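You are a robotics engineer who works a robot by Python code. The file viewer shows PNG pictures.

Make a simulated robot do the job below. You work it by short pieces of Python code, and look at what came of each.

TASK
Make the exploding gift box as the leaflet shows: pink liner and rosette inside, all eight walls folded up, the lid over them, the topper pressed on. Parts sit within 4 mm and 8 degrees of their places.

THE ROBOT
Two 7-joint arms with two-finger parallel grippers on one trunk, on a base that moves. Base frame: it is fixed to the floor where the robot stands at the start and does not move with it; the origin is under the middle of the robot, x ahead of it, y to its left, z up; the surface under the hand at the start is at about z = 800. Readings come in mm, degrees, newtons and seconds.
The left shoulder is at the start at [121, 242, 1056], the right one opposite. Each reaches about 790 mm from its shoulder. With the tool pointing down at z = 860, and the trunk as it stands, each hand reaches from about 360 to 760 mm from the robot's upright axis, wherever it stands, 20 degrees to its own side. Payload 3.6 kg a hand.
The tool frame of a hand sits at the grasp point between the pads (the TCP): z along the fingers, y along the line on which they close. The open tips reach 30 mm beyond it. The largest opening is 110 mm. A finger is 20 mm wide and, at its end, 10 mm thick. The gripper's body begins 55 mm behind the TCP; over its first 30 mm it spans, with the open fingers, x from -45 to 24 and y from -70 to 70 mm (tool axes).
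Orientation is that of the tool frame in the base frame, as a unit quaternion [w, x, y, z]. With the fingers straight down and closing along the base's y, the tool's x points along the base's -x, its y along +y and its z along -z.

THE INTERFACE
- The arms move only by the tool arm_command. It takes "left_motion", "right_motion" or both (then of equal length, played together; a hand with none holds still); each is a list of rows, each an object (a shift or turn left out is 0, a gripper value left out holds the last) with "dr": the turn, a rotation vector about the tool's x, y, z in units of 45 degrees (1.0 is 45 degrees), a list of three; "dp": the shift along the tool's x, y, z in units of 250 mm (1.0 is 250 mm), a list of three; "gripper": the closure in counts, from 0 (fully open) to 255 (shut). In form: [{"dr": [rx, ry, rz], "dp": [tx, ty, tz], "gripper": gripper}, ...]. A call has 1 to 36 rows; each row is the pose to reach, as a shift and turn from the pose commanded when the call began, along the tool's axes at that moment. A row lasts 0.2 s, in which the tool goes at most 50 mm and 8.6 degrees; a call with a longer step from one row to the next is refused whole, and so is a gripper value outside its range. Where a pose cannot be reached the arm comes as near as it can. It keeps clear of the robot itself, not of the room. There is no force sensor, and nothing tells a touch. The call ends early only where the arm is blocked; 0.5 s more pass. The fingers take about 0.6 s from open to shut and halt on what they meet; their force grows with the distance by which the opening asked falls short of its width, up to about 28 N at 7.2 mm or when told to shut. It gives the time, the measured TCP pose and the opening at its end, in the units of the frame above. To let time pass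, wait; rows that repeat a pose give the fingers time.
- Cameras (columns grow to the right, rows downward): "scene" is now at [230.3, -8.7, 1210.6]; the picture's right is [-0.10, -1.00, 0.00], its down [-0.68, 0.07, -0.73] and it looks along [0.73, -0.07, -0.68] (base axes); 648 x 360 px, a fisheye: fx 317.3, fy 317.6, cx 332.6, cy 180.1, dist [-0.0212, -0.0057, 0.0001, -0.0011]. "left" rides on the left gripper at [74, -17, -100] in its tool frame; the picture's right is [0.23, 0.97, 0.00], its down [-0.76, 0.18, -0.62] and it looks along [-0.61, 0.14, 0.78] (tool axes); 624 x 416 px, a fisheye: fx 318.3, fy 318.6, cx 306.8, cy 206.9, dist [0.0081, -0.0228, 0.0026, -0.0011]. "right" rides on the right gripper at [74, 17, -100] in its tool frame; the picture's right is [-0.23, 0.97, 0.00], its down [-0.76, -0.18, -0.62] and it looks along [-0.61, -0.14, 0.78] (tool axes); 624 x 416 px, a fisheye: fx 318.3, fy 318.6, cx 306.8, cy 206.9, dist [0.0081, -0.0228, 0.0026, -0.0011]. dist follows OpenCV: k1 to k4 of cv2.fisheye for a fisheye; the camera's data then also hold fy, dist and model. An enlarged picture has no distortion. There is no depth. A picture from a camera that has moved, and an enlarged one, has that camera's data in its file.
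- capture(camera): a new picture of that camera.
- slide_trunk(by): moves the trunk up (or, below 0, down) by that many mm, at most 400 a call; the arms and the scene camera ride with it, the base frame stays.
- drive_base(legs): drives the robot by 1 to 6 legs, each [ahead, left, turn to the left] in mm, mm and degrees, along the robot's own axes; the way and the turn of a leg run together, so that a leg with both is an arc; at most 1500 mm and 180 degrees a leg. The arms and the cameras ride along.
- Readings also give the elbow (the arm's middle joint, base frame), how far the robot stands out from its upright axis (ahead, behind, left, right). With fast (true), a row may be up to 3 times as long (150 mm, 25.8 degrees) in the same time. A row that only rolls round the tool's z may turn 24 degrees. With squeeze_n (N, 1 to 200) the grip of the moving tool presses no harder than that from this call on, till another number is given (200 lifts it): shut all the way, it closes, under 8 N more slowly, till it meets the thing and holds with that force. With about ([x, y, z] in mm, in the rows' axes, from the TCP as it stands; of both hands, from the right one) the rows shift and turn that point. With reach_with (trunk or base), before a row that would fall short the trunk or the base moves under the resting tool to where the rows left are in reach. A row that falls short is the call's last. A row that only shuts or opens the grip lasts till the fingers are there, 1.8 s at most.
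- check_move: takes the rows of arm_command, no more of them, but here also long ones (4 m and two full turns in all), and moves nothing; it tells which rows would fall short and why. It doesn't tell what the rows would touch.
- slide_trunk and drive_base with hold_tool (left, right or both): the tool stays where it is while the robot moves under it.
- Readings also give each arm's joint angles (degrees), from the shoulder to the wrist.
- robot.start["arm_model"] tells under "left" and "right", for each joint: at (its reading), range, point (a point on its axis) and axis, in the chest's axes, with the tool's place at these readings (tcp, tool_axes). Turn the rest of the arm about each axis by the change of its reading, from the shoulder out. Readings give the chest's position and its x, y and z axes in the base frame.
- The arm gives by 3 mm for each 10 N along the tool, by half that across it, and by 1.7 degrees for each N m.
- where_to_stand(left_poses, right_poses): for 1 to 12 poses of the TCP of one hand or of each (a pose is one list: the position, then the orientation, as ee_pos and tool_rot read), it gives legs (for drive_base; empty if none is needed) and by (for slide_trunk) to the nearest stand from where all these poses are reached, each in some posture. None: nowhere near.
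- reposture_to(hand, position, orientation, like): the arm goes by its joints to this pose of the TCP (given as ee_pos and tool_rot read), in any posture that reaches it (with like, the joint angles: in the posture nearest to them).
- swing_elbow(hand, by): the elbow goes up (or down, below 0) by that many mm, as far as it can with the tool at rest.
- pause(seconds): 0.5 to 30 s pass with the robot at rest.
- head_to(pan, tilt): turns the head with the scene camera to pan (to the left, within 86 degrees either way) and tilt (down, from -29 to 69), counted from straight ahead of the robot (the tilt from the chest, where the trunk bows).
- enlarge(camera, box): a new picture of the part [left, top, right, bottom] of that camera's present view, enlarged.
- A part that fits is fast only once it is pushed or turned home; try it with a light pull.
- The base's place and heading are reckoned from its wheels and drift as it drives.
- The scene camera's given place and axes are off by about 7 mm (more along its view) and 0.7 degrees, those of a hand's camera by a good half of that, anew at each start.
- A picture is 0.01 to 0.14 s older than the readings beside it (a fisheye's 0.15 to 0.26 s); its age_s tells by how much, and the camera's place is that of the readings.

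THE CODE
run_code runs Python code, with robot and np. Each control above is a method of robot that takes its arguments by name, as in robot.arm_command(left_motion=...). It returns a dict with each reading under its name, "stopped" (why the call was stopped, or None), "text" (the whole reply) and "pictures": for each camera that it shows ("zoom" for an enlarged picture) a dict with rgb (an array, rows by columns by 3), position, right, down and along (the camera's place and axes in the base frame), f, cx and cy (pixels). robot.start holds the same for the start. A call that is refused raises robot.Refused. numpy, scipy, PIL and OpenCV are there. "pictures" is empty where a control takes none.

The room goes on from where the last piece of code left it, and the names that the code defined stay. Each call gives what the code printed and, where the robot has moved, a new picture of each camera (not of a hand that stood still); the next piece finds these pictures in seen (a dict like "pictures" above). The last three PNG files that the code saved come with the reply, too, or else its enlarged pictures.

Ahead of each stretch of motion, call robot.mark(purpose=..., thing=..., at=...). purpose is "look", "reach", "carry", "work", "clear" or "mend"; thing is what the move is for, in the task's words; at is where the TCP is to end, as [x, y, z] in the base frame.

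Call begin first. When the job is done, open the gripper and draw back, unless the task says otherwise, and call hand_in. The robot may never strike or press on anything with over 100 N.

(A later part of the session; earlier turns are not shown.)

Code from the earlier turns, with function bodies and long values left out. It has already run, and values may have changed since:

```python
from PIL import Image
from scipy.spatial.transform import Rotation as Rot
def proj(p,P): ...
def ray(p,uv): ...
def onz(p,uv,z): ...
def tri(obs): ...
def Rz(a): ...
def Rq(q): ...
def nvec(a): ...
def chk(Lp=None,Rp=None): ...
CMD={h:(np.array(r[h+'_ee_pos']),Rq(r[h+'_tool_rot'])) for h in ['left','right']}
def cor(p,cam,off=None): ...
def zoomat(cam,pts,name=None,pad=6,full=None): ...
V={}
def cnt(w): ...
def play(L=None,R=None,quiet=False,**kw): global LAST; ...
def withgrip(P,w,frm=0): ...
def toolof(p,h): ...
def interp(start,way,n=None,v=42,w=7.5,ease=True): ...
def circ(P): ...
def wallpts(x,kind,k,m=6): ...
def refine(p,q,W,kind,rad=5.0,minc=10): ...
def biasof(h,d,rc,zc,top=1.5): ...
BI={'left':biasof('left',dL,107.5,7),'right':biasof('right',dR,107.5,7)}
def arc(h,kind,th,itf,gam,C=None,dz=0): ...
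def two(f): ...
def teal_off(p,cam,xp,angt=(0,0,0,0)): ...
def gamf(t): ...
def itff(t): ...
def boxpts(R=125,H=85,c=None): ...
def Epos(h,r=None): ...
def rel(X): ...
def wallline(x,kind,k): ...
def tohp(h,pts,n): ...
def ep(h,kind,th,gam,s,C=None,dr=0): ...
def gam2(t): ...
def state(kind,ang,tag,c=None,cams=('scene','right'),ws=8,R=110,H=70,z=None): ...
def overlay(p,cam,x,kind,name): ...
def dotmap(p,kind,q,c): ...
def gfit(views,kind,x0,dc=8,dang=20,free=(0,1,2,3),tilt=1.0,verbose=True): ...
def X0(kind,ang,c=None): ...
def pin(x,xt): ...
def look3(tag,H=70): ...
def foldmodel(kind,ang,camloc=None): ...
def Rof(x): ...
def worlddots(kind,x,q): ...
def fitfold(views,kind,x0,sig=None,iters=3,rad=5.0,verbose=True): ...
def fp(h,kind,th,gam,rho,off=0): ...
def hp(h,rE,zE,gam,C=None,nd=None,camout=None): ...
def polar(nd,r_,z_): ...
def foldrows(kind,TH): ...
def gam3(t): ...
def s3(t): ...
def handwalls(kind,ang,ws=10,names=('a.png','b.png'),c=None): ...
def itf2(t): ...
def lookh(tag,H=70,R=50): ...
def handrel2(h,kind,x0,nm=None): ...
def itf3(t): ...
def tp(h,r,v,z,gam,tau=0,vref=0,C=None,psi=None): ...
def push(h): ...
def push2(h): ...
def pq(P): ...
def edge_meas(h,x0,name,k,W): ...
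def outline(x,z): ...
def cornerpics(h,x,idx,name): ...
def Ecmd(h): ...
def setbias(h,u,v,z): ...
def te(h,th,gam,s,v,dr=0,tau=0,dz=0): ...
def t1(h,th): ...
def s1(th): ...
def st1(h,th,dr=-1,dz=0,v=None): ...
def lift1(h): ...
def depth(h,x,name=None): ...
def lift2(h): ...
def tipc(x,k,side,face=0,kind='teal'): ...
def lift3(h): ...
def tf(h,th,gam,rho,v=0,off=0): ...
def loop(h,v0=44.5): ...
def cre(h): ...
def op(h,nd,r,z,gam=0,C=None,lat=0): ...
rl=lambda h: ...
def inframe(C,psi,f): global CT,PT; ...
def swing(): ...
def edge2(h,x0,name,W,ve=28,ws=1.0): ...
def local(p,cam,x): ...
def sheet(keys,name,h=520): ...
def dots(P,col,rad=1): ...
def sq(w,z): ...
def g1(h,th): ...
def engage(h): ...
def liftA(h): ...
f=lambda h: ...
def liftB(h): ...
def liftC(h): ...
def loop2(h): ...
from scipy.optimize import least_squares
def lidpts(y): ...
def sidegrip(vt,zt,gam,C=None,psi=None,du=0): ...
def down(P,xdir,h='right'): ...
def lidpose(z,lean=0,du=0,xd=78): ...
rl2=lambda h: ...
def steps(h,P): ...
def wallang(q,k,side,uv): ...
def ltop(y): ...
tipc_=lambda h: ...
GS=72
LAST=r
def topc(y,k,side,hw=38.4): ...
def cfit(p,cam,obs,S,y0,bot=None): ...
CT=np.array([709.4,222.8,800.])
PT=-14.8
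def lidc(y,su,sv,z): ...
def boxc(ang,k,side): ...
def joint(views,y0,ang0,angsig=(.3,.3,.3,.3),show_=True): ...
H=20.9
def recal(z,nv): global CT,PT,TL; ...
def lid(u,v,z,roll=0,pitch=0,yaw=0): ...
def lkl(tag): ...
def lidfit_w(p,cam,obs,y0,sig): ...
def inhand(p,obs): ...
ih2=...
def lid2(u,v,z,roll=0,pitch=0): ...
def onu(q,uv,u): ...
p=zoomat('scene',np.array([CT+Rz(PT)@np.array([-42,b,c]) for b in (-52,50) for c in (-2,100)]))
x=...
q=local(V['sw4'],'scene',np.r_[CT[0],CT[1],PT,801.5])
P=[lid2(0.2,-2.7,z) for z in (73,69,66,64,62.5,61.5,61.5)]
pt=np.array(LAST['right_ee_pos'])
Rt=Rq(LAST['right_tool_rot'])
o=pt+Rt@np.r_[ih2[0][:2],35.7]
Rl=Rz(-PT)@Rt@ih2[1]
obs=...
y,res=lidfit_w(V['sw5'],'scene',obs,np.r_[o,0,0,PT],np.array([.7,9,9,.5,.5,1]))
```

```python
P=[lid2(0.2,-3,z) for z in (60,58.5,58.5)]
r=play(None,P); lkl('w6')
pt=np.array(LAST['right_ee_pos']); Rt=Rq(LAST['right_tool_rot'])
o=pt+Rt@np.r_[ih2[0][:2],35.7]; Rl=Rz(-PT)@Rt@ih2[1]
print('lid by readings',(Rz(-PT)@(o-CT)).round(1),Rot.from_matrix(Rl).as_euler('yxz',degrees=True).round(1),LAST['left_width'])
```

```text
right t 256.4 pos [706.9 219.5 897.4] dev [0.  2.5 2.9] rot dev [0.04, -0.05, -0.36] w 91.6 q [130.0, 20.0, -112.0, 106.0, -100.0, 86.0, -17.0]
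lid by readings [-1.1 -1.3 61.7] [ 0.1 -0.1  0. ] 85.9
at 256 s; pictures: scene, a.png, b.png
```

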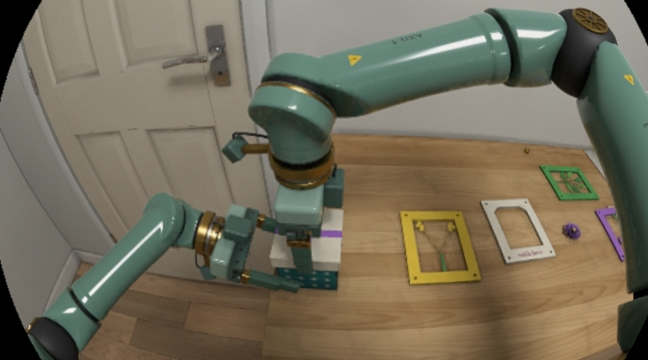

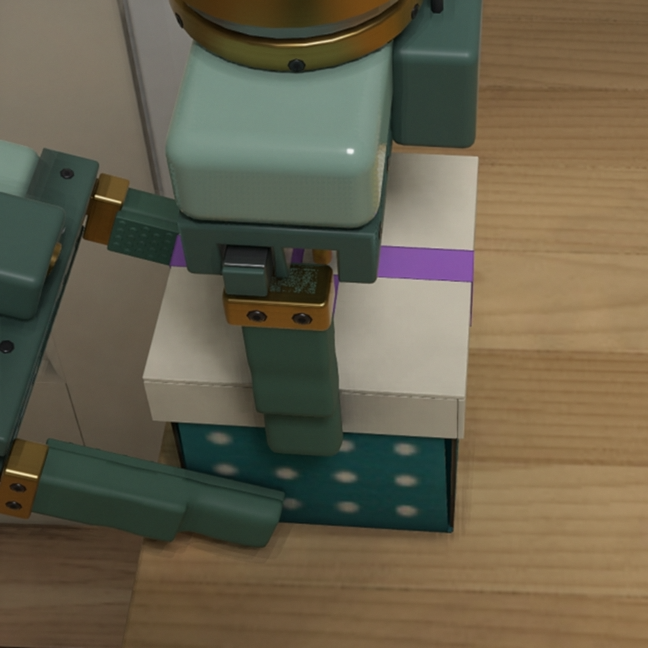

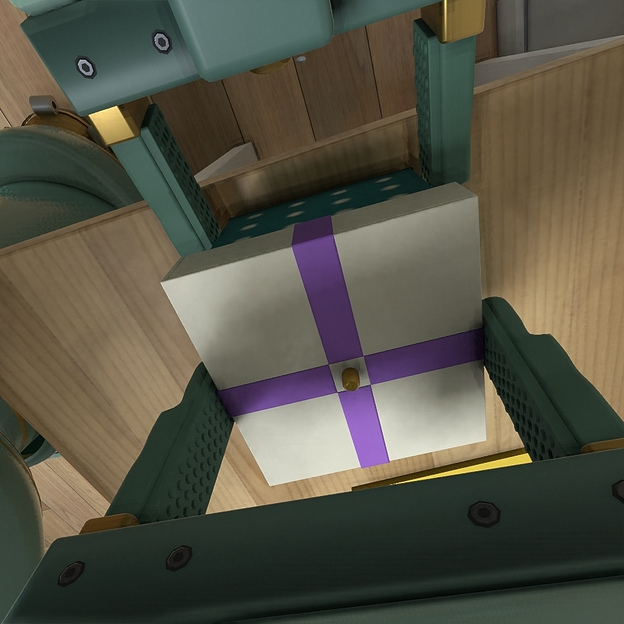

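```python
V['top3']=zoomat('scene',boxpts(28,22,np.array([653,-303,800.])),'a.png'); V['top4']=zoomat('scene',boxpts(90,10,np.array([653,-303,800.])),'b.png')
q=cor(V['top3'],'scene'); print(q['position'].round(0))
print(robot.start['text'][:0])
```

```text
[ 436.  235. 1221.]
at 256 s; pictures: a.png, b.png
```

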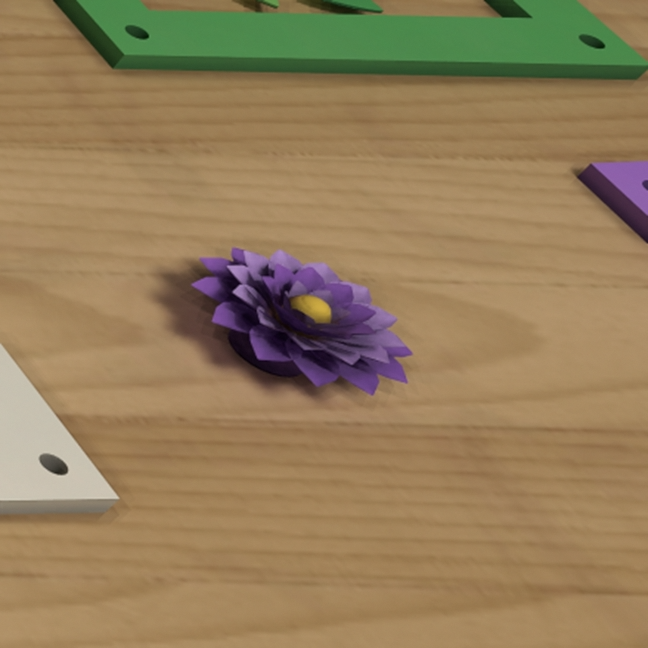

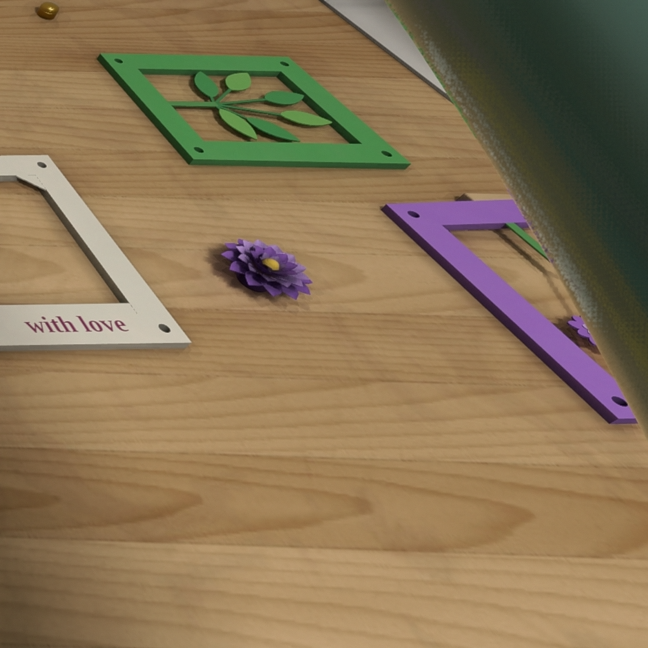

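```python
hub=[(229,337),(235,351),(251,365),(272,374),(295,377)]
tips=[(192,286),(199,261),(233,247),(412,352),(408,382),(375,394),(319,387),(257,359),(212,322)]
def f(y):
    c=y[:2]
    return np.r_[[np.linalg.norm(onz(q,uv,800)[:2]-c)-y[2] for uv in hub],[np.linalg.norm(onz(q,uv,800+y[4])[:2]-c)-y[3] for uv in tips],onz(q,(311,308),800+y[5])[:2]-c]
s=least_squares(f,[653,-303,10,22,10,12]); print(s.x.round(1),s.fun.round(1))
TP=np.array([s.x[0],s.x[1],800.])
print([round(float(np.degrees(np.arctan2(*(onz(q,uv,800+s.x[4])[:2]-TP[:2])[::-1])))) for uv in tips])
print('lid top',(o+Rt@ih2[1]@[0,0,20.9]).round(1))
```

```text
[ 647.2 -297.6    7.8   22.5   13.5   17.8] [-0.2 -0.   0.1 -0.1  0.2 -0.1 -0.3  0.2  0.1 -0.  -0.3 -0.   0.2  0.2  0.1  0. ]
[53, 25, -8, -126, -156, 175, 143, 111, 82]
lid top [708.7 219.2 882.6]
at 256 s; pictures: none, as the robot has not moved
```

```python
CT=CT+Rz(PT)@np.array([-1.0,-2.5,0]); 
pL,RL=CMD['left']
Ra=[lid2(1.2,-0.5,61.3)]; Ra=withgrip(Ra,92)+withgrip(Ra,104)
La=[(pL,RL,cnt(100)),(pL,RL,cnt(110))]
Ra[0]=Ra[0][:2]
up=[lid2(1.2,-0.5,z) for z in (68,84)]
XD=68
W=interp(up[-1],[down(CT+[0,-45,150],74),down([690,-40,940],72),down(TP+[3,30,88],XD),down(TP+[0,0,62],XD)],n=16)
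Rb=up+withgrip(W,68,2)+[W[-1]]
Lb=interp((pL,RL),[sidegrip(62,24,GS,du=2),sidegrip(90,55,69,du=1),sidegrip(105,107,65)],n=10); Lb=Lb+[Lb[-1]]*(len(Rb)-len(Lb))
t=chk(La+Lb,Ra+Rb); print(t,steps('right',Ra+Rb),steps('left',La+Lb))
print([ (Rz(-PT)@(p[0]+p[1][:,2]*30-CT)).round(0).tolist() for p in Rb[:6]])
if t.startswith('every'):
    robot.mark(purpose='clear',thing='lid',at=up[-1][0].tolist())
    r=play(La,Ra,squeeze_n=200)
    robot.mark(purpose='reach',thing='topper',at=Rb[-1][0].tolist())
    r=play(Lb,Rb)
    V['rtop']=zoomat('right',boxpts(32,20,TP),'a.png'); V['lbox']=zoomat('left',boxpts(55,100,CT),'b.png'); V['sbox']=zoomat('scene',boxpts(55,95,CT),'c.png')
```

```text
every row is in reach (np.float64(39.4), np.float64(2.3)) (np.float64(18.9), np.float64(1.4))
[[0.0, -1.0, 74.0], [0.0, -1.0, 90.0], [5.0, -19.0, 102.0], [13.0, -52.0, 119.0], [19.0, -90.0, 117.0], [25.0, -129.0, 115.0]]
left t 257.1 pos [719.7 257.9 823.3] dev [ 0.5 -2.3  1.9] rot dev [0.11, 0.14, -0.08] w 110.0 q [67.0, 24.0, -62.0, 82.0, 143.0, -75.0, -56.0]
right t 257.1 pos [706.8 218.4 898.3] dev [-0.1  1.4  1. ] rot dev [0.04, -0.05, -0.36] w 104.3 q [130.0, 20.0, -112.0, 106.0, -100.0, 86.0, -17.0]
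left t 261.1 pos [741.7 346.3 920.1] dev [ 1.1 -1.4  1.3] rot dev [-0.11, -0.12, -0.06] w 110.0 q [81.0, 35.0, -61.0, 86.0, 154.0, -88.0, -44.0]
right t 261.1 pos [ 644.6 -297.1  861.6] dev [-2.9  1.1  0.1] rot dev [0.09, 0.06, -0.17] w 68.2 q [141.0, 100.0, -120.0, 101.0, -134.0, 117.0, -100.0]
at 261 s; pictures: scene, right, left, a.png, b.png, c.png
```

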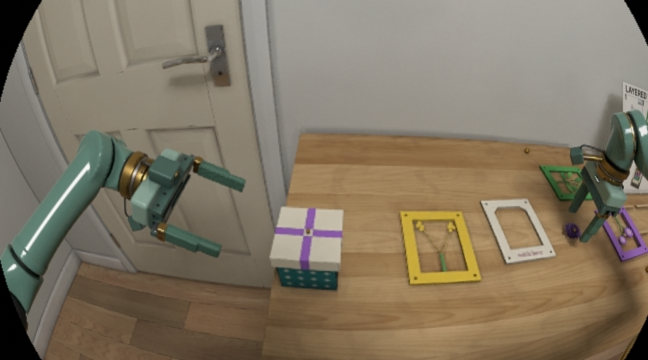

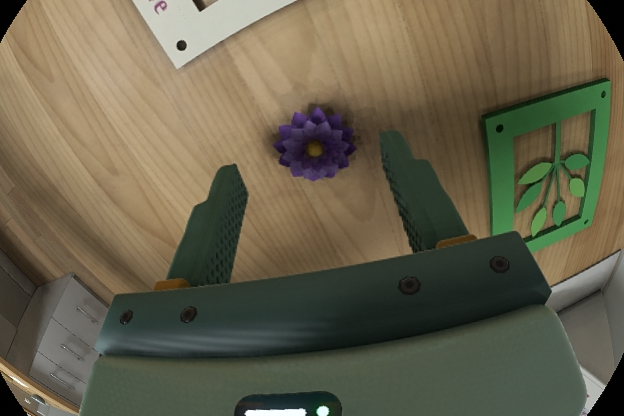

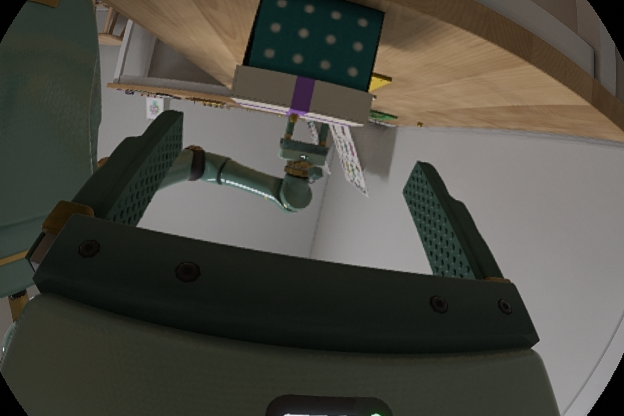

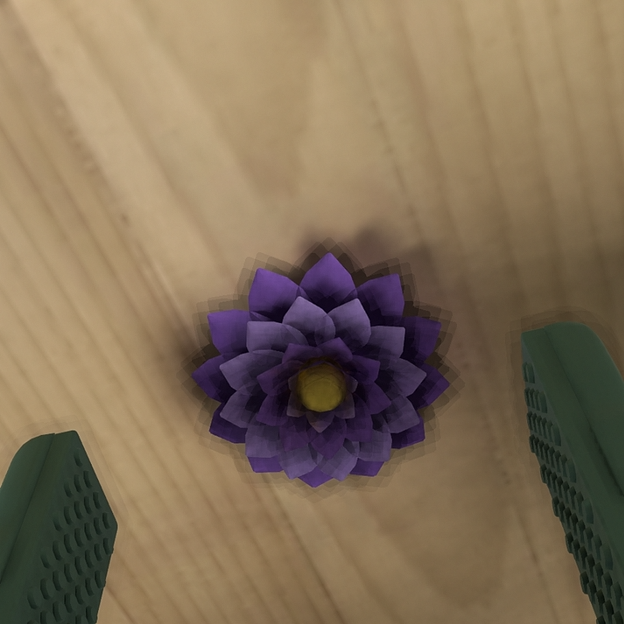

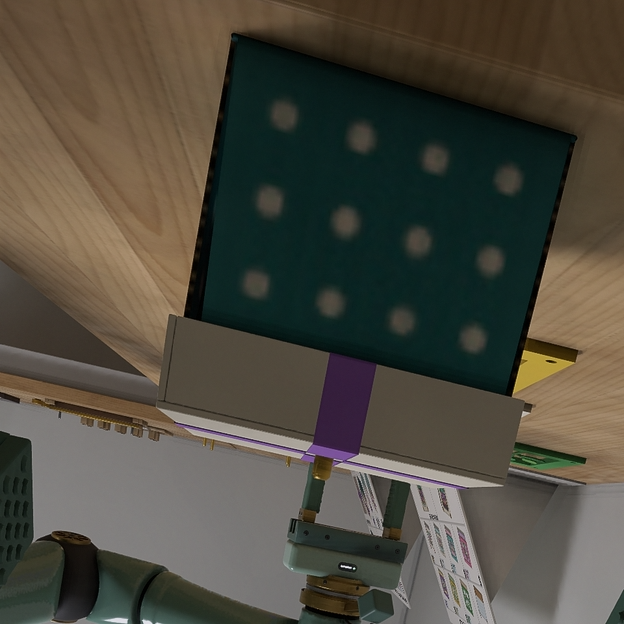

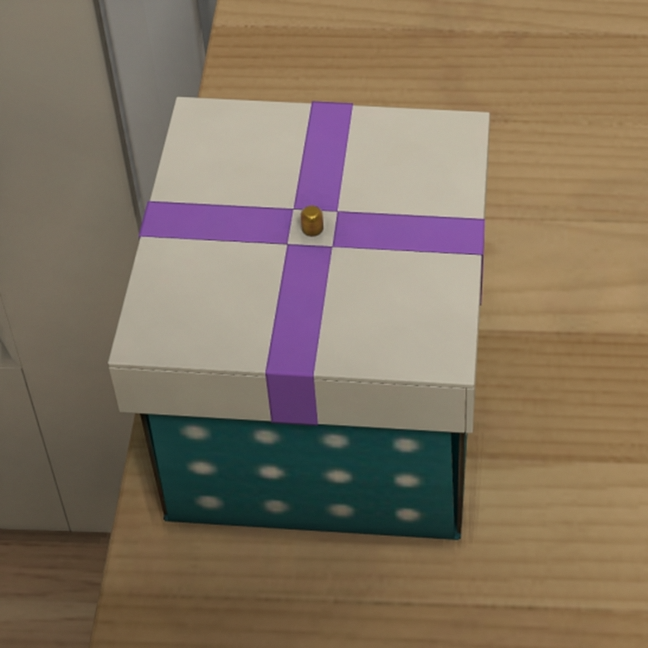

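```python
tipsR=np.array([(330,252),(400,276),(439,320),(449,379),(425,438),(378,473),(313,486),(251,470),(210,431),(191,376),(209,311),(257,268)])
def ringfit(p,cam,tips,y0,sig,rad=22.5):
    q=cor(p,cam); n=len(tips)
    def pts(y):
        a=np.radians(y[5]-30*np.arange(n)); return np.c_[rad*np.cos(a),rad*np.sin(a),0*a]@Rot.from_euler('yx',[y[4],y[3]],degrees=True).as_matrix().T+y[:3]
    s=least_squares(lambda y:np.r_[(proj(q,pts(y))-tips).ravel(),(y-y0)/sig],np.array(y0,float)); return s.x,s.fun[:-6].round(1)
y,res=ringfit(V['rtop'],'right',tipsR,np.r_[TP[:2],813.5,0,0,83],np.array([9,9,3,.3,.3,20])); print(y.round(1),res)
pt,Rt=toolof(V['rtop'],'right'); print('flower centre in tool',(Rt.T@(y[:3]-pt)).round(1))
y2,res=ringfit(V['rtop'],'right',tipsR,np.r_[TP[:2],813.5,0,0,83],np.array([9,9,.05,.3,.3,20])); print(y2.round(1),(Rt.T@(y2[:3]-pt)).round(1))
print('bead',tri([(cor(V['rtop'],'right'),(319,387)),(cor(V['top3'],'scene'),(311,308))]))
obs=[((1,1,H),(177,97.5)),((1,-1,H),(489.5,113)),((-1,-1,H),(473.5,384.5)),((-1,1,H),(108.5,365)),((-1,1,0),(119.5,411)),((-1,-1,0),(473,431))]
yl_,res=lidfit_w(V['sbox'],'scene',obs,np.r_[CT[:2],862.3,0,0,PT],np.array([9,9,.5,.7,.7,2])); print('lid',yl_.round(1),res)
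obsL=[((-1,1,0),(168.5,314)),((1,1,0),(524,400)),((1,1,H),(504,487)),((-1,1,H),(157,401))]
yl2,res=lidfit_w(V['lbox'],'left',obsL,yl_,np.array([9,9,9,.7,.7,1])); print('lid by left',yl2.round(1),res)
x=gfit([(V['sbox'],'scene'),(V['lbox'],'left')],'teal',np.r_[CT[0],CT[1],PT,801.3,0,0,89,89,89,89],dc=3,dang=2,free=(1,2),tilt=.2)
```

```text
[ 646.4 -300.6  812.6    0.3    0.1   52. ] [-0.8 -0.6 -2.6 -3.8  2.   1.6  0.4  3.5 -0.8 -0.7 -3.1  0.9  1.  -0.5  3.6  0.4 -0.2 -0.2  0.4 -2.  -1.1  2.5  1.3 -0.8]
flower centre in tool [-1.3  3.5 48.7]
[ 646.6 -300.3  813.5    0.5    0.    52. ] [-0.8  3.6 47.8]
bead (array([ 647.2, -299. ,  817.5]), array([0.8, 0.8]))
lid [708.4 218.6 862.3  -0.2  -0.  -14.1] [ 0.1  0.3 -0.4 -0.5  0.3  0.2 -0.1 -0.7  0.3  0.2 -0.3  0.5]
lid by left [709.9 217.5 864.1  -0.2  -0.6 -12.7] [ 0.9 -0.8  0.6  2.1 -0.3 -2.7 -1.3  1.3]
teal pose [708.46, 221.01, -14.2, 801.3, 0.0, 0.0] walls [89.0, 88.0, 87.0, 89.0] n [[0, 0, 0, 0], [0, 0, 0, 0]] med res 0.0 shift [0.0, 0.0, 0.0]
   centre [-4.5, -1.3, 1.3] score 1.7
at 261 s; pictures: none, as the robot has not moved
```

```python
p0,R0=CMD['right']
P=[(p0+R0@np.array([-1.0*f_,1.6*f_,dz]),R0,cnt(58)) for f_,dz in ((.5,6),(1,15),(1,23),(1,27),(1,27.7))]
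robot.mark(purpose='reach',thing='topper',at=P[-1][0].tolist())
r=play(None,P)
r=play(None,[(P[-1][0],R0,cnt(49)),(P[-1][0],R0,255),(P[-1][0],R0,255)],squeeze_n=14)
V['rtop2']=zoomat('right',boxpts(30,20,TP),'a.png'); V['stop2']=zoomat('scene',boxpts(32,30,TP),'b.png')
```

```text
right t 262.3 pos [ 647.  -297.7  834.7] dev [-1.6  2.1  0.9] rot dev [0.09, 0.06, -0.17] w 58.1 q [140.0, 100.0, -124.0, 100.0, -130.0, 109.0, -96.0]
right t 263.7 pos [ 646.5 -298.2  834.9] dev [-2.1  1.6  1.1] rot dev [0.13, 0.22, -0.17] w 42.7 q [139.0, 100.0, -124.0, 100.0, -130.0, 109.0, -96.0]
at 264 s; pictures: scene, right, a.png, b.png
```

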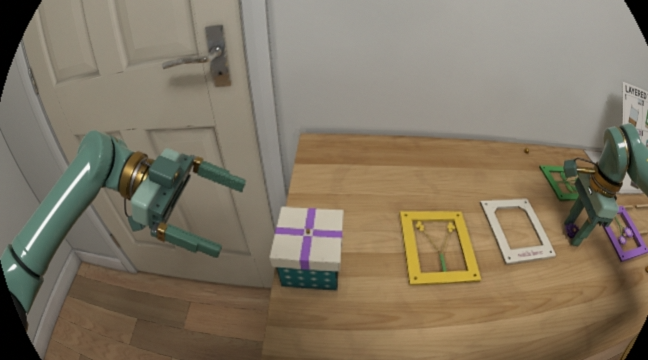

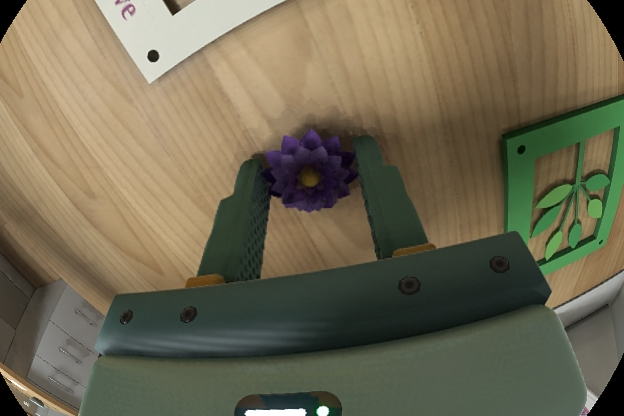

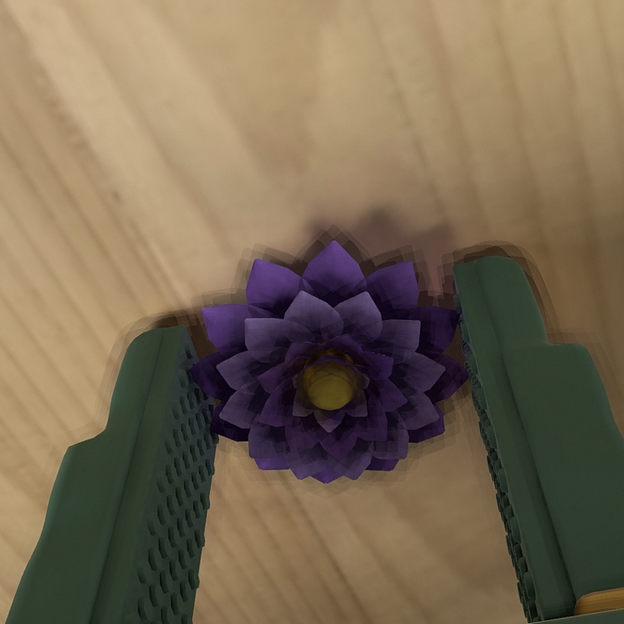

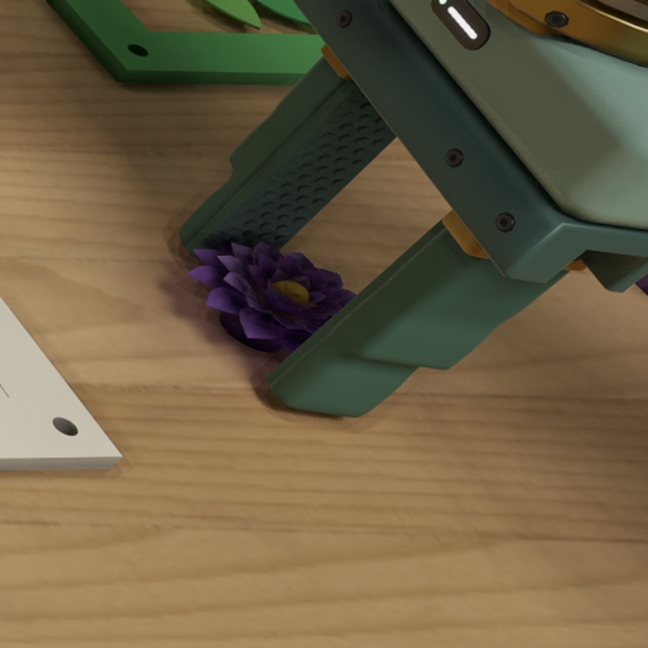

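```python
PEG=np.array([708.4,218.6,883.2]); XT_=62
BI['right']=np.array([-0.3,1.2,0.4])
def tpz(h_,d=(0,0)): return down(PEG+np.r_[d,h_+34.9],XT_)
U=[(CMD['right'][0]+np.array([0,dy,dz]),CMD['right'][1]) for dy,dz in ((0,4),(2,16),(12,40))]
W=interp(U[-1],[down([665,-170,945],66),down([700,120,960],63),tpz(32,(-2,-22)),tpz(14)],n=16)
P=U+W+[W[-1]]
t=chk(None,P); print(t,steps('right',P))
print([ (Rz(-PT)@(p[0]+p[1][:,2]*34.9-PEG)).round(0).tolist() for p in P[-8:]])
def lkt(tag):
    V['l'+tag]=zoomat('left',np.array([PEG+Rz(PT)@np.array([a,0,c]) for a in (-36,36) for c in (-12,40)]),'a.png',pad=2)
    V['r'+tag]=zoomat('right',boxpts(50,0,PEG)+[0,0,83],'b.png'); V['s'+tag]=zoomat('scene',np.r_[boxpts(50,0,PEG)+[0,0,62],boxpts(50,0,PEG)+[0,0,90]],'c.png')
if t.startswith('every'):
    robot.mark(purpose='carry',thing='topper',at=tpz(0)[0].tolist())
    r=play(None,P); lkt('x1')
```

```text
every row is in reach (np.float64(38.8), np.float64(0.6))
[[24.0, -157.0, 38.0], [19.0, -119.0, 40.0], [14.0, -81.0, 39.0], [7.0, -43.0, 34.0], [3.0, -15.0, 25.0], [1.0, -3.0, 15.0], [1.0, -1.0, 14.0], [1.0, -1.0, 14.0]]
right t 267.8 pos [707.3 218.5 931.5] dev [-1.4  1.1 -0.2] rot dev [0.14, 0.22, 0.01] w 42.7 q [121.0, 23.0, -97.0, 102.0, -109.0, 104.0, -12.0]
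at 268 s; pictures: scene, right, a.png, b.png, c.png
```

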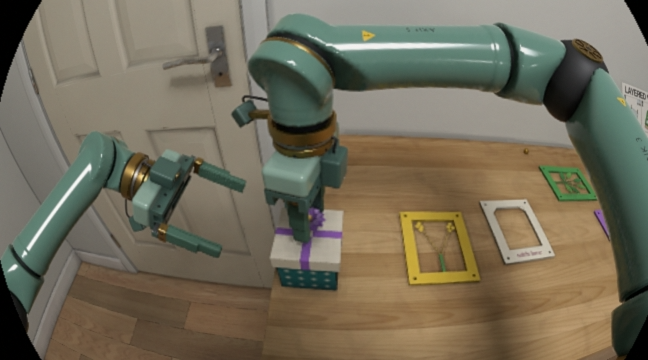

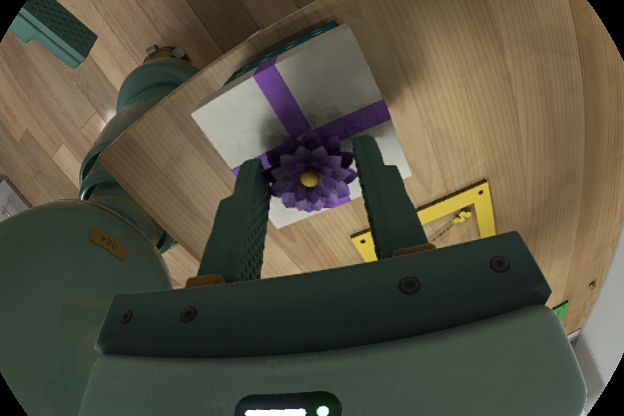

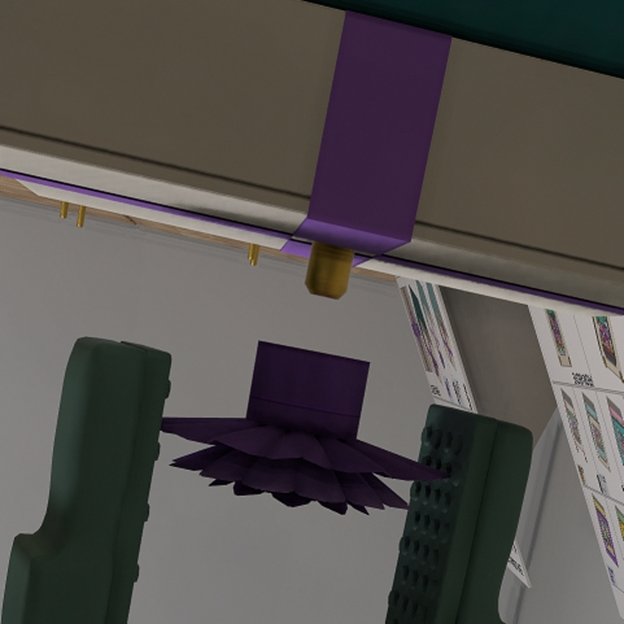

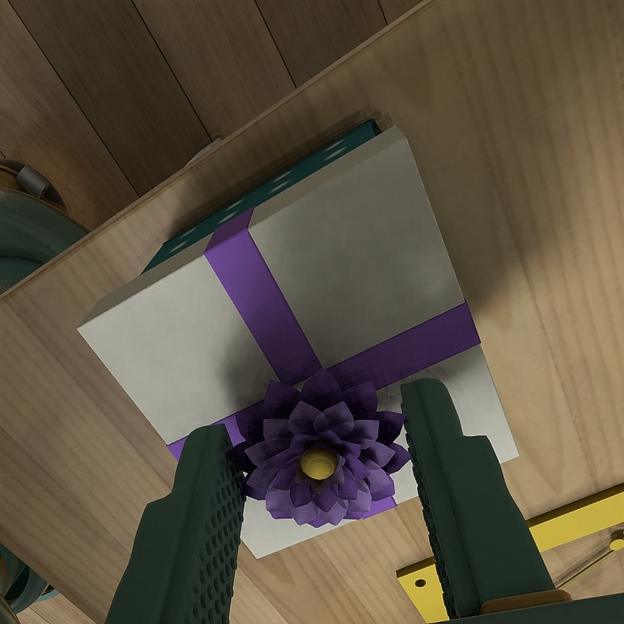

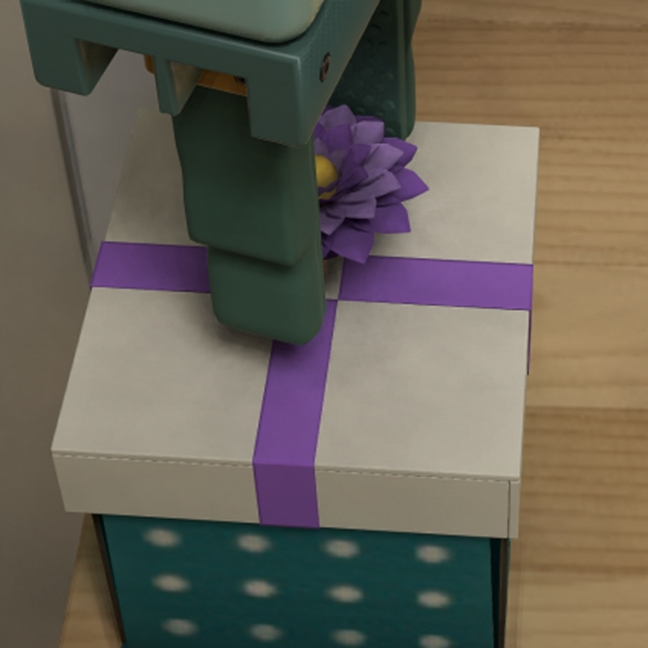

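```python
xb=np.r_[PEG[0],PEG[1],-14.1,PEG[2]+1.5]     # local frame: origin at the peg's foot
q=local(V['lx1'],'left',xb)
def onv(q,uv,v):
    d=ray(q,uv); o=np.array(q['position']); return o+d*(v-o[1])/d[1]
pts={k:onv(q,uv,0) for k,uv in dict(pegtop=(326,295),pegfoot=(332,247),hubL=(259,340),hubR=(369,361),hubL2=(247,417),hubR2=(358,439),tipL=(161,418),tipR=(450,478)).items()}
for k,v in pts.items(): print(k,v.round(2))
print('LEFT: hub-peg u',((pts['hubL']+pts['hubR'])/2-pts['pegtop']).round(2),'cam',q['position'].round(0))
def ring2(p,cam,tips,idx,y0,sig):
    q=cor(p,cam)
    def P_(y):
        a=np.radians(y[5]-30*np.array(idx)); return np.c_[22.5*np.cos(a),22.5*np.sin(a),0*a]@Rot.from_euler('yx',[y[4],y[3]],degrees=True).as_matrix().T+y[:3]
    s=least_squares(lambda y:np.r_[(proj(q,P_(y))-tips).ravel()/1.5,(y-y0)/sig],np.array(y0,float)); return s.x,(s.fun[:-6]*1.5).round(1)
hz=((pts['tipL']+pts['tipR'])/2-pts['pegtop'])[2]+8; print('ring above lid',hz)
ya,res=lidfit_w(V['sx1'],'scene',[((1,-1,H),(539,127)),((-1,-1,H),(520,478)),((-1,1,H),(52,448)),((-1,1,0),(67,512)),((-1,-1,0),(518.5,538))],yl_,np.array([9,9,.1,.2,.2,2])); print(ya.round(1),res)
yb_,res=ring2(V['sx1'],'scene',np.array([(345,104),(383,122),(416,146),(428,187),(412,231),(366,264)]),[2,3,4,5,6,7],np.r_[PEG[:2],ya[2]+H+hz,0,0,46],np.array([9,9,.1,.3,.3,9])); print(yb_.round(1),res)
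print('SCENE',(Rz(14.1)@(yb_[:3]-lidc(ya,0,0,H))).round(2))
yc,res=lidfit_w(V['rx1'],'right',[((1,1,H),(404,137)),((1,-1,H),(519,457)),((-1,-1,H),(257,558)),((-1,1,H),(77,328))],yl_,np.array([9,9,3,.3,.3,2])); print(yc.round(1),res)
yd,res=ring2(V['rx1'],'right',np.array([(324,368),(373,381),(403,412),(409,456),(393,494),(246,496),(227,458),(236,417),(273,380)]),[0,1,2,3,4,8,9,10,11],np.r_[PEG[:2],yc[2]+H+hz,0,0,46],np.array([9,9,.1,.3,.3,9])); print(yd.round(1),res)
print('RIGHT',(Rz(14.1)@(yd[:3]-lidc(yc,0,0,H))).round(2))
print('bead',tri([(cor(V['rx1'],'right'),(317,463)),(cor(V['sx1'],'scene'),(318,172))]))
```

```text
pegtop [0.6 0.  9.8]
pegfoot [0.2 0.  3.4]
hubL [-7.3  0.  17.6]
hubR [ 8.3  0.  17.3]
hubL2 [-7.   0.  28.2]
hubR2 [ 8.9  0.  28.1]
tipL [-18.7   0.   30.8]
tipR [22.9  0.  30.9]
LEFT: hub-peg u [-0.1  0.   7.7] cam [-13. 250.  17.]
ring above lid 29.045249993069653
[708.4 218.6 862.3  -0.1  -0.  -14.1] [ 1.   0.7  0.1 -0.7 -0.2  2.4 -0.9 -1.6  0.  -0.9]
[708.3 215.9 912.3  -0.1   0.4  45. ] [-10.5  -1.6   3.6  -5.9   6.3   1.8   3.7   3.4  -1.1   2.   -2.1  -0.7]
SCENE [ 0.6 -2.6 29. ]
[708.4 218.8 863.   -0.3  -0.4 -14.1] [ 0.2  0.5  0.1 -1.  -0.2  0.6 -0.2 -0.2]
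[708.8 217.2 912.9   0.1   0.3  48.3] [-2.6  1.1 -1.   0.8  2.4  2.8  4.2  0.1  3.6 -0.4 -3.3 -2.1 -0.  -1.6 -0.1 -2.1 -2.7  1.8]
RIGHT [ 0.9 -1.5 29. ]
bead (array([708.2, 216.8, 915.5]), array([0.7, 0.7]))
at 268 s; pictures: none, as the robot has not moved
```

```python
yb_,res=ring2(V['sx1'],'scene',np.array([(416,146),(428,187),(412,231),(366,264)]),[4,5,6,7],np.r_[PEG[:2],ya[2]+H+27.5,0,0,46],np.array([9,9,.1,.3,.3,9])); print('SCENE',(Rz(14.1)@(yb_[:3]-lidc(ya,0,0,H))).round(2),res)
yd,res=ring2(V['rx1'],'right',np.array([(324,368),(373,381),(403,412),(409,456),(393,494),(246,496),(227,458),(236,417),(273,380)]),[0,1,2,3,4,8,9,10,11],np.r_[PEG[:2],yc[2]+H+27.5,0,0,46],np.array([9,9,.1,.3,.3,9])); print('RIGHT',(Rz(14.1)@(yd[:3]-lidc(yc,0,0,H))).round(2))
dcor=(nvec(-14.1+90)*2.1)[:2]
r=play(None,[tpz(12,dcor*0.8),tpz(9.5,dcor),tpz(8.7,dcor),tpz(8.7,dcor)]); lkt('x2')
```

```text
SCENE [ 1.3 -1.8 27.5] [-0.2 -0.2  0.5  0.8 -1.   0.1  0.7 -0.6]
RIGHT [ 0.5 -2.3 27.5]
right t 268.7 pos [709.2 220.8 925.9] dev [-0.   1.4 -0.5] rot dev [0.14, 0.22, 0.01] w 42.7 q [120.0, 23.0, -97.0, 102.0, -110.0, 104.0, -12.0]
at 269 s; pictures: scene, right, a.png, b.png, c.png
```

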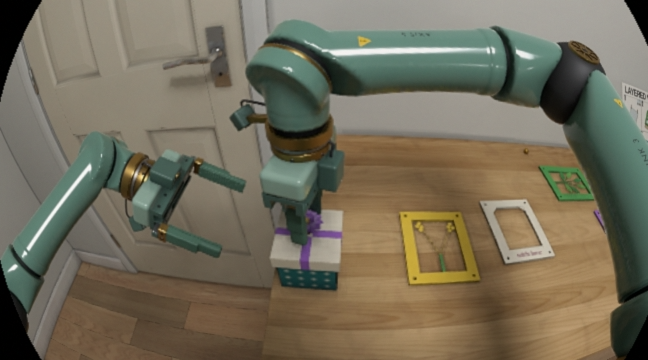

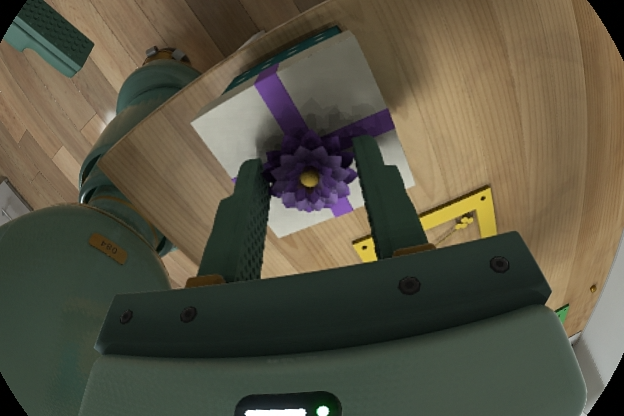

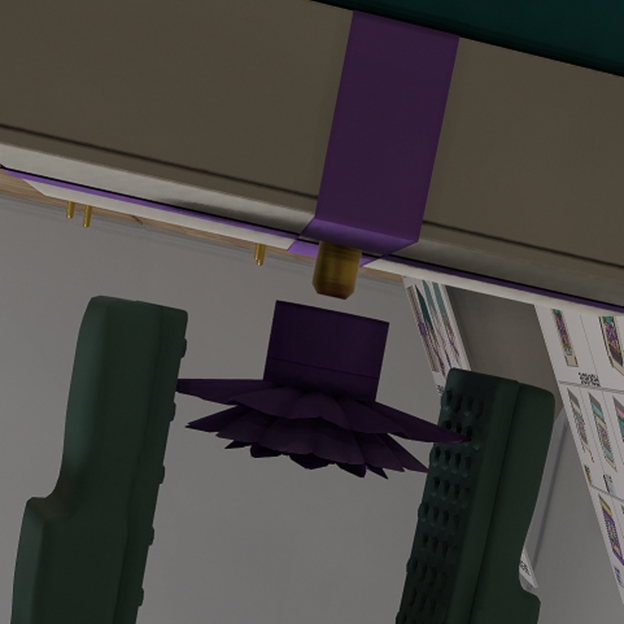

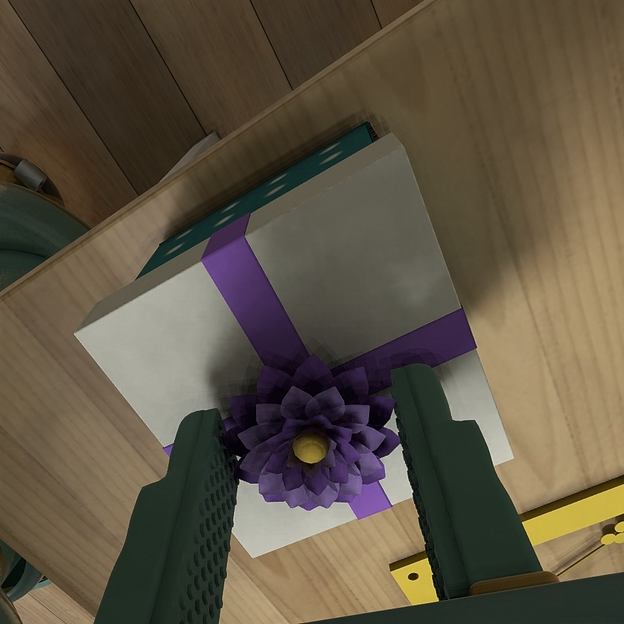

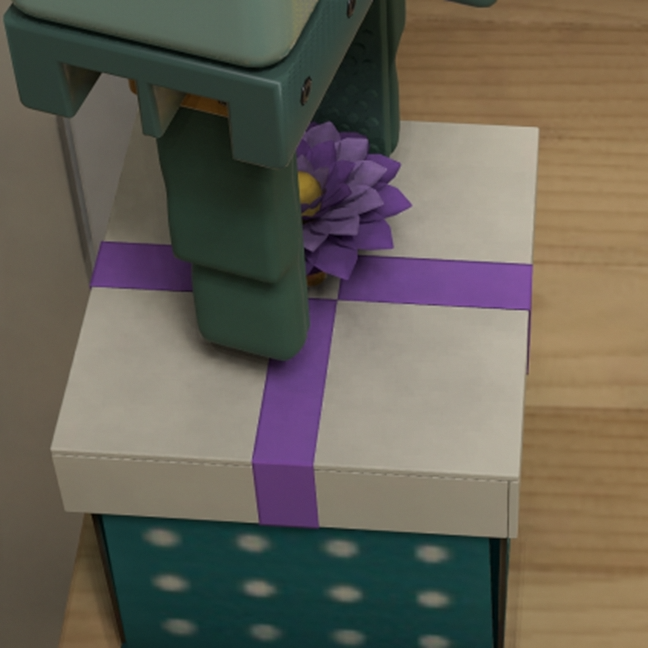

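```python
q=local(V['lx2'],'left',xb)
pts={k:onv(q,uv,0) for k,uv in dict(pegL=(312.5,283),pegR=(356,291),pegtop=(333,296.5),hubL=(276.5,300),hubR=(389.5,322)).items()}
print('LEFT: hub-peg',((pts['hubL']+pts['hubR'])/2-(pts['pegL']+pts['pegR'])/2).round(2),'gap',((pts['hubL']+pts['hubR'])/2-pts['pegtop'])[2].round(1),'peg dia',(pts['pegR']-pts['pegL']).round(1))
hz=22.1
ya,res=lidfit_w(V['sx2'],'scene',[((1,-1,H),(538.5,127)),((-1,-1,H),(519.5,478)),((-1,1,H),(51.5,448)),((-1,1,0),(66.5,512)),((-1,-1,0),(518,538))],yl_,np.array([9,9,.1,.2,.2,2]))
yb_,res=ring2(V['sx2'],'scene',np.array([(400.5,164),(412,204.5),(393.5,249),(347.5,280)]),[4,5,6,7],np.r_[PEG[:2],ya[2]+H+hz,0,0,46],np.array([9,9,.1,.3,.3,9])); print('SCENE',(Rz(14.1)@(yb_[:3]-lidc(ya,0,0,H))).round(2),res)
yc,res=lidfit_w(V['rx2'],'right',[((1,1,H),(404,147)),((1,-1,H),(513.5,457.5)),((-1,-1,H),(253,558)),((-1,1,H),(74.5,333.5))],yl_,np.array([9,9,3,.3,.3,2])); print(yc.round(1),res)
yd,res=ring2(V['rx2'],'right',np.array([(315,353),(364,367),(393,398),(399,440),(384,478),(238,480),(220,442),(229,401),(265,365)]),[0,1,2,3,4,8,9,10,11],np.r_[PEG[:2],yc[2]+H+hz,0,0,46],np.array([9,9,.1,.3,.3,9])); print('RIGHT',(Rz(14.1)@(yd[:3]-lidc(yc,0,0,H))).round(2))
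```

```text
LEFT: hub-peg [0.5 0.  3.2] gap 1.9 peg dia [ 6.1  0.  -0.2]
SCENE [ 1.5  1.6 22.1] [ 0.2 -0.6 -0.2  1.1 -0.5 -0.5  0.5  0.1]
[706.8 218.2 861.9  -0.1   0.2 -14.3] [-0.3  0.1  0.5  0.1 -0.2 -0.1  0.1 -0.2]
RIGHT [ 0.6  1.  22.1]
at 269 s; pictures: none, as the robot has not moved
```

```python
dcor=dcor+(Rz(-14.1)@np.array([-0.4,-1.1,0]))[:2]
robot.mark(purpose='work',thing='topper',at=tpz(-1,dcor)[0].tolist())
r=play(None,[tpz(h_,dcor) for h_ in (8,7,5.8,4.5,3,1.5,0,0)]); lkt('x3')
```

```text
right t 270.7 pos [708.4 220.3 918.6] dev [-0.2  1.8  0.9] rot dev [-0.1, -0.06, 0.01] w 42.7 q [120.0, 23.0, -98.0, 102.0, -110.0, 103.0, -11.0]
at 271 s; pictures: scene, right, a.png, b.png, c.png
```

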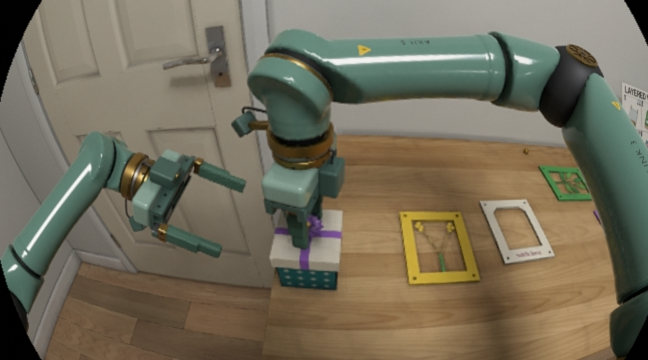

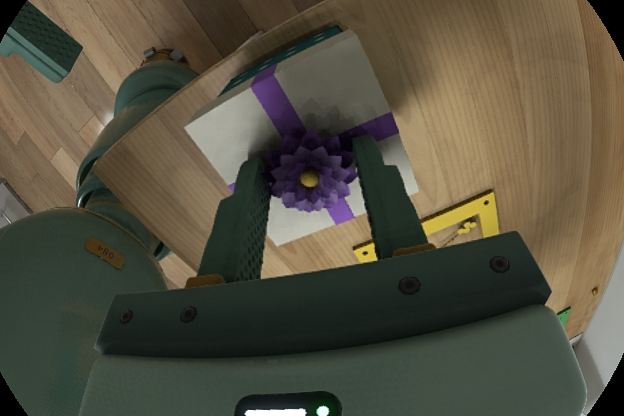

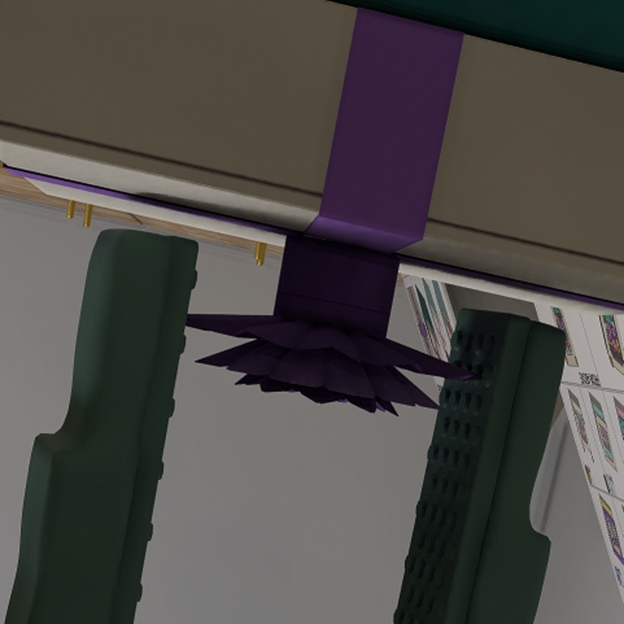

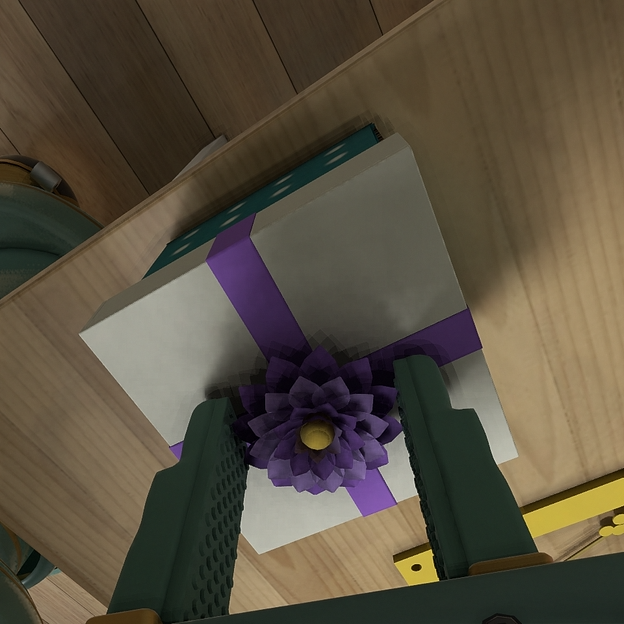

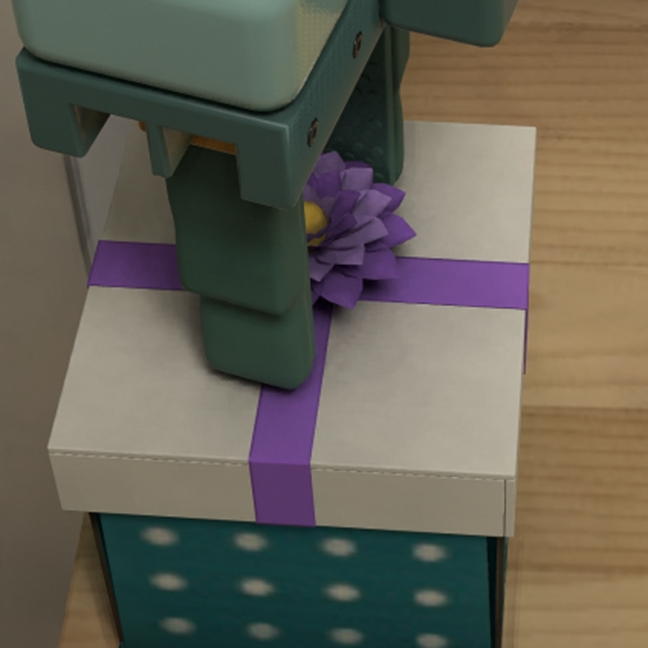

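```python
r=play(None,[tpz(h_,dcor) for h_ in (-1.5,-3,-4.3,-4.5,-4.5)]); lkt('x4')
```

```text
right t 271.8 pos [707.9 220.7 918.3] dev [-0.7  2.2  5.1] rot dev [0.12, -0.2, -0.15] w 42.7 q [119.0, 23.0, -98.0, 102.0, -111.0, 103.0, -11.0]
at 272 s; pictures: scene, a.png, b.png, c.png
```

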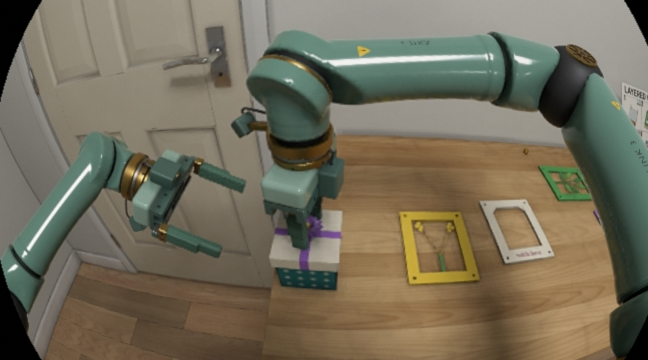

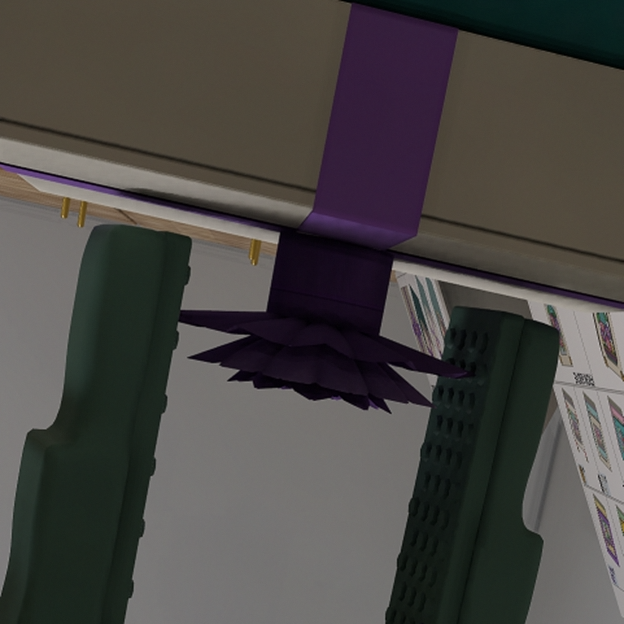

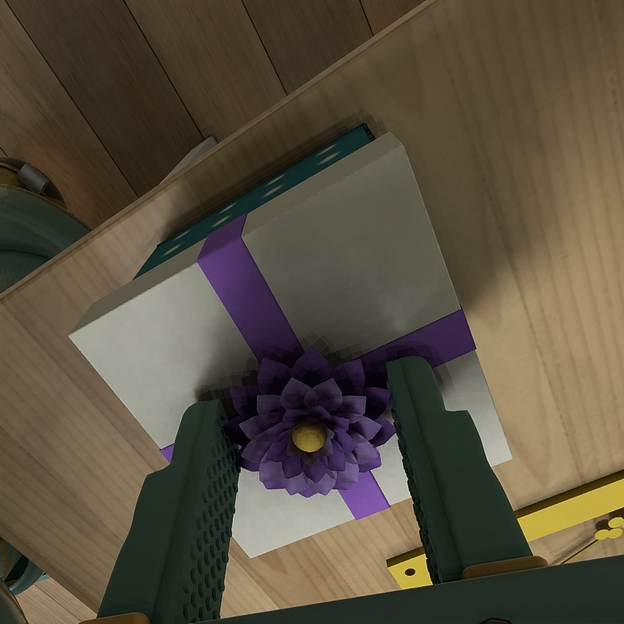

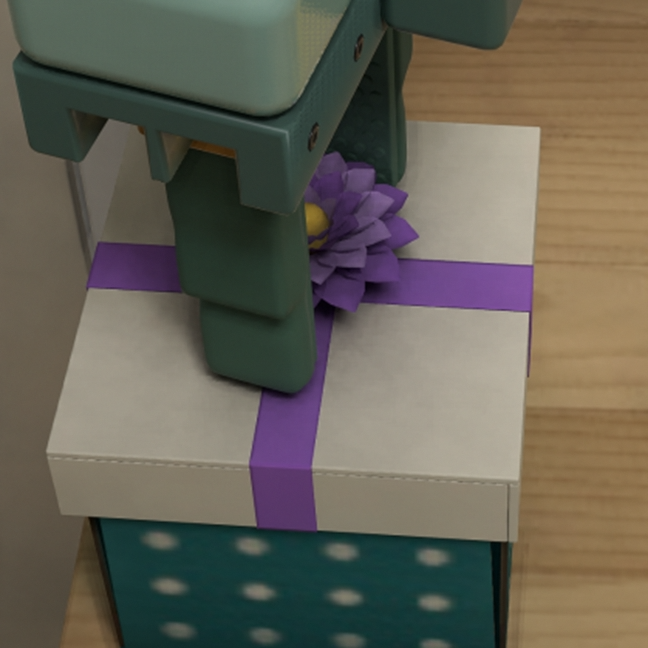

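```python
r=play(None,[tpz(h_,dcor) for h_ in (-2,1,3,3.5,3.5)]); lkt('x5')
```

```text
right t 272.9 pos [709.2 220.5 921.3] dev [0.6 2.  0.1] rot dev [-0.12, 0.2, 0.01] w 42.7 q [120.0, 23.0, -98.0, 102.0, -110.0, 103.0, -11.0]
at 273 s; pictures: scene, a.png, b.png, c.png
```

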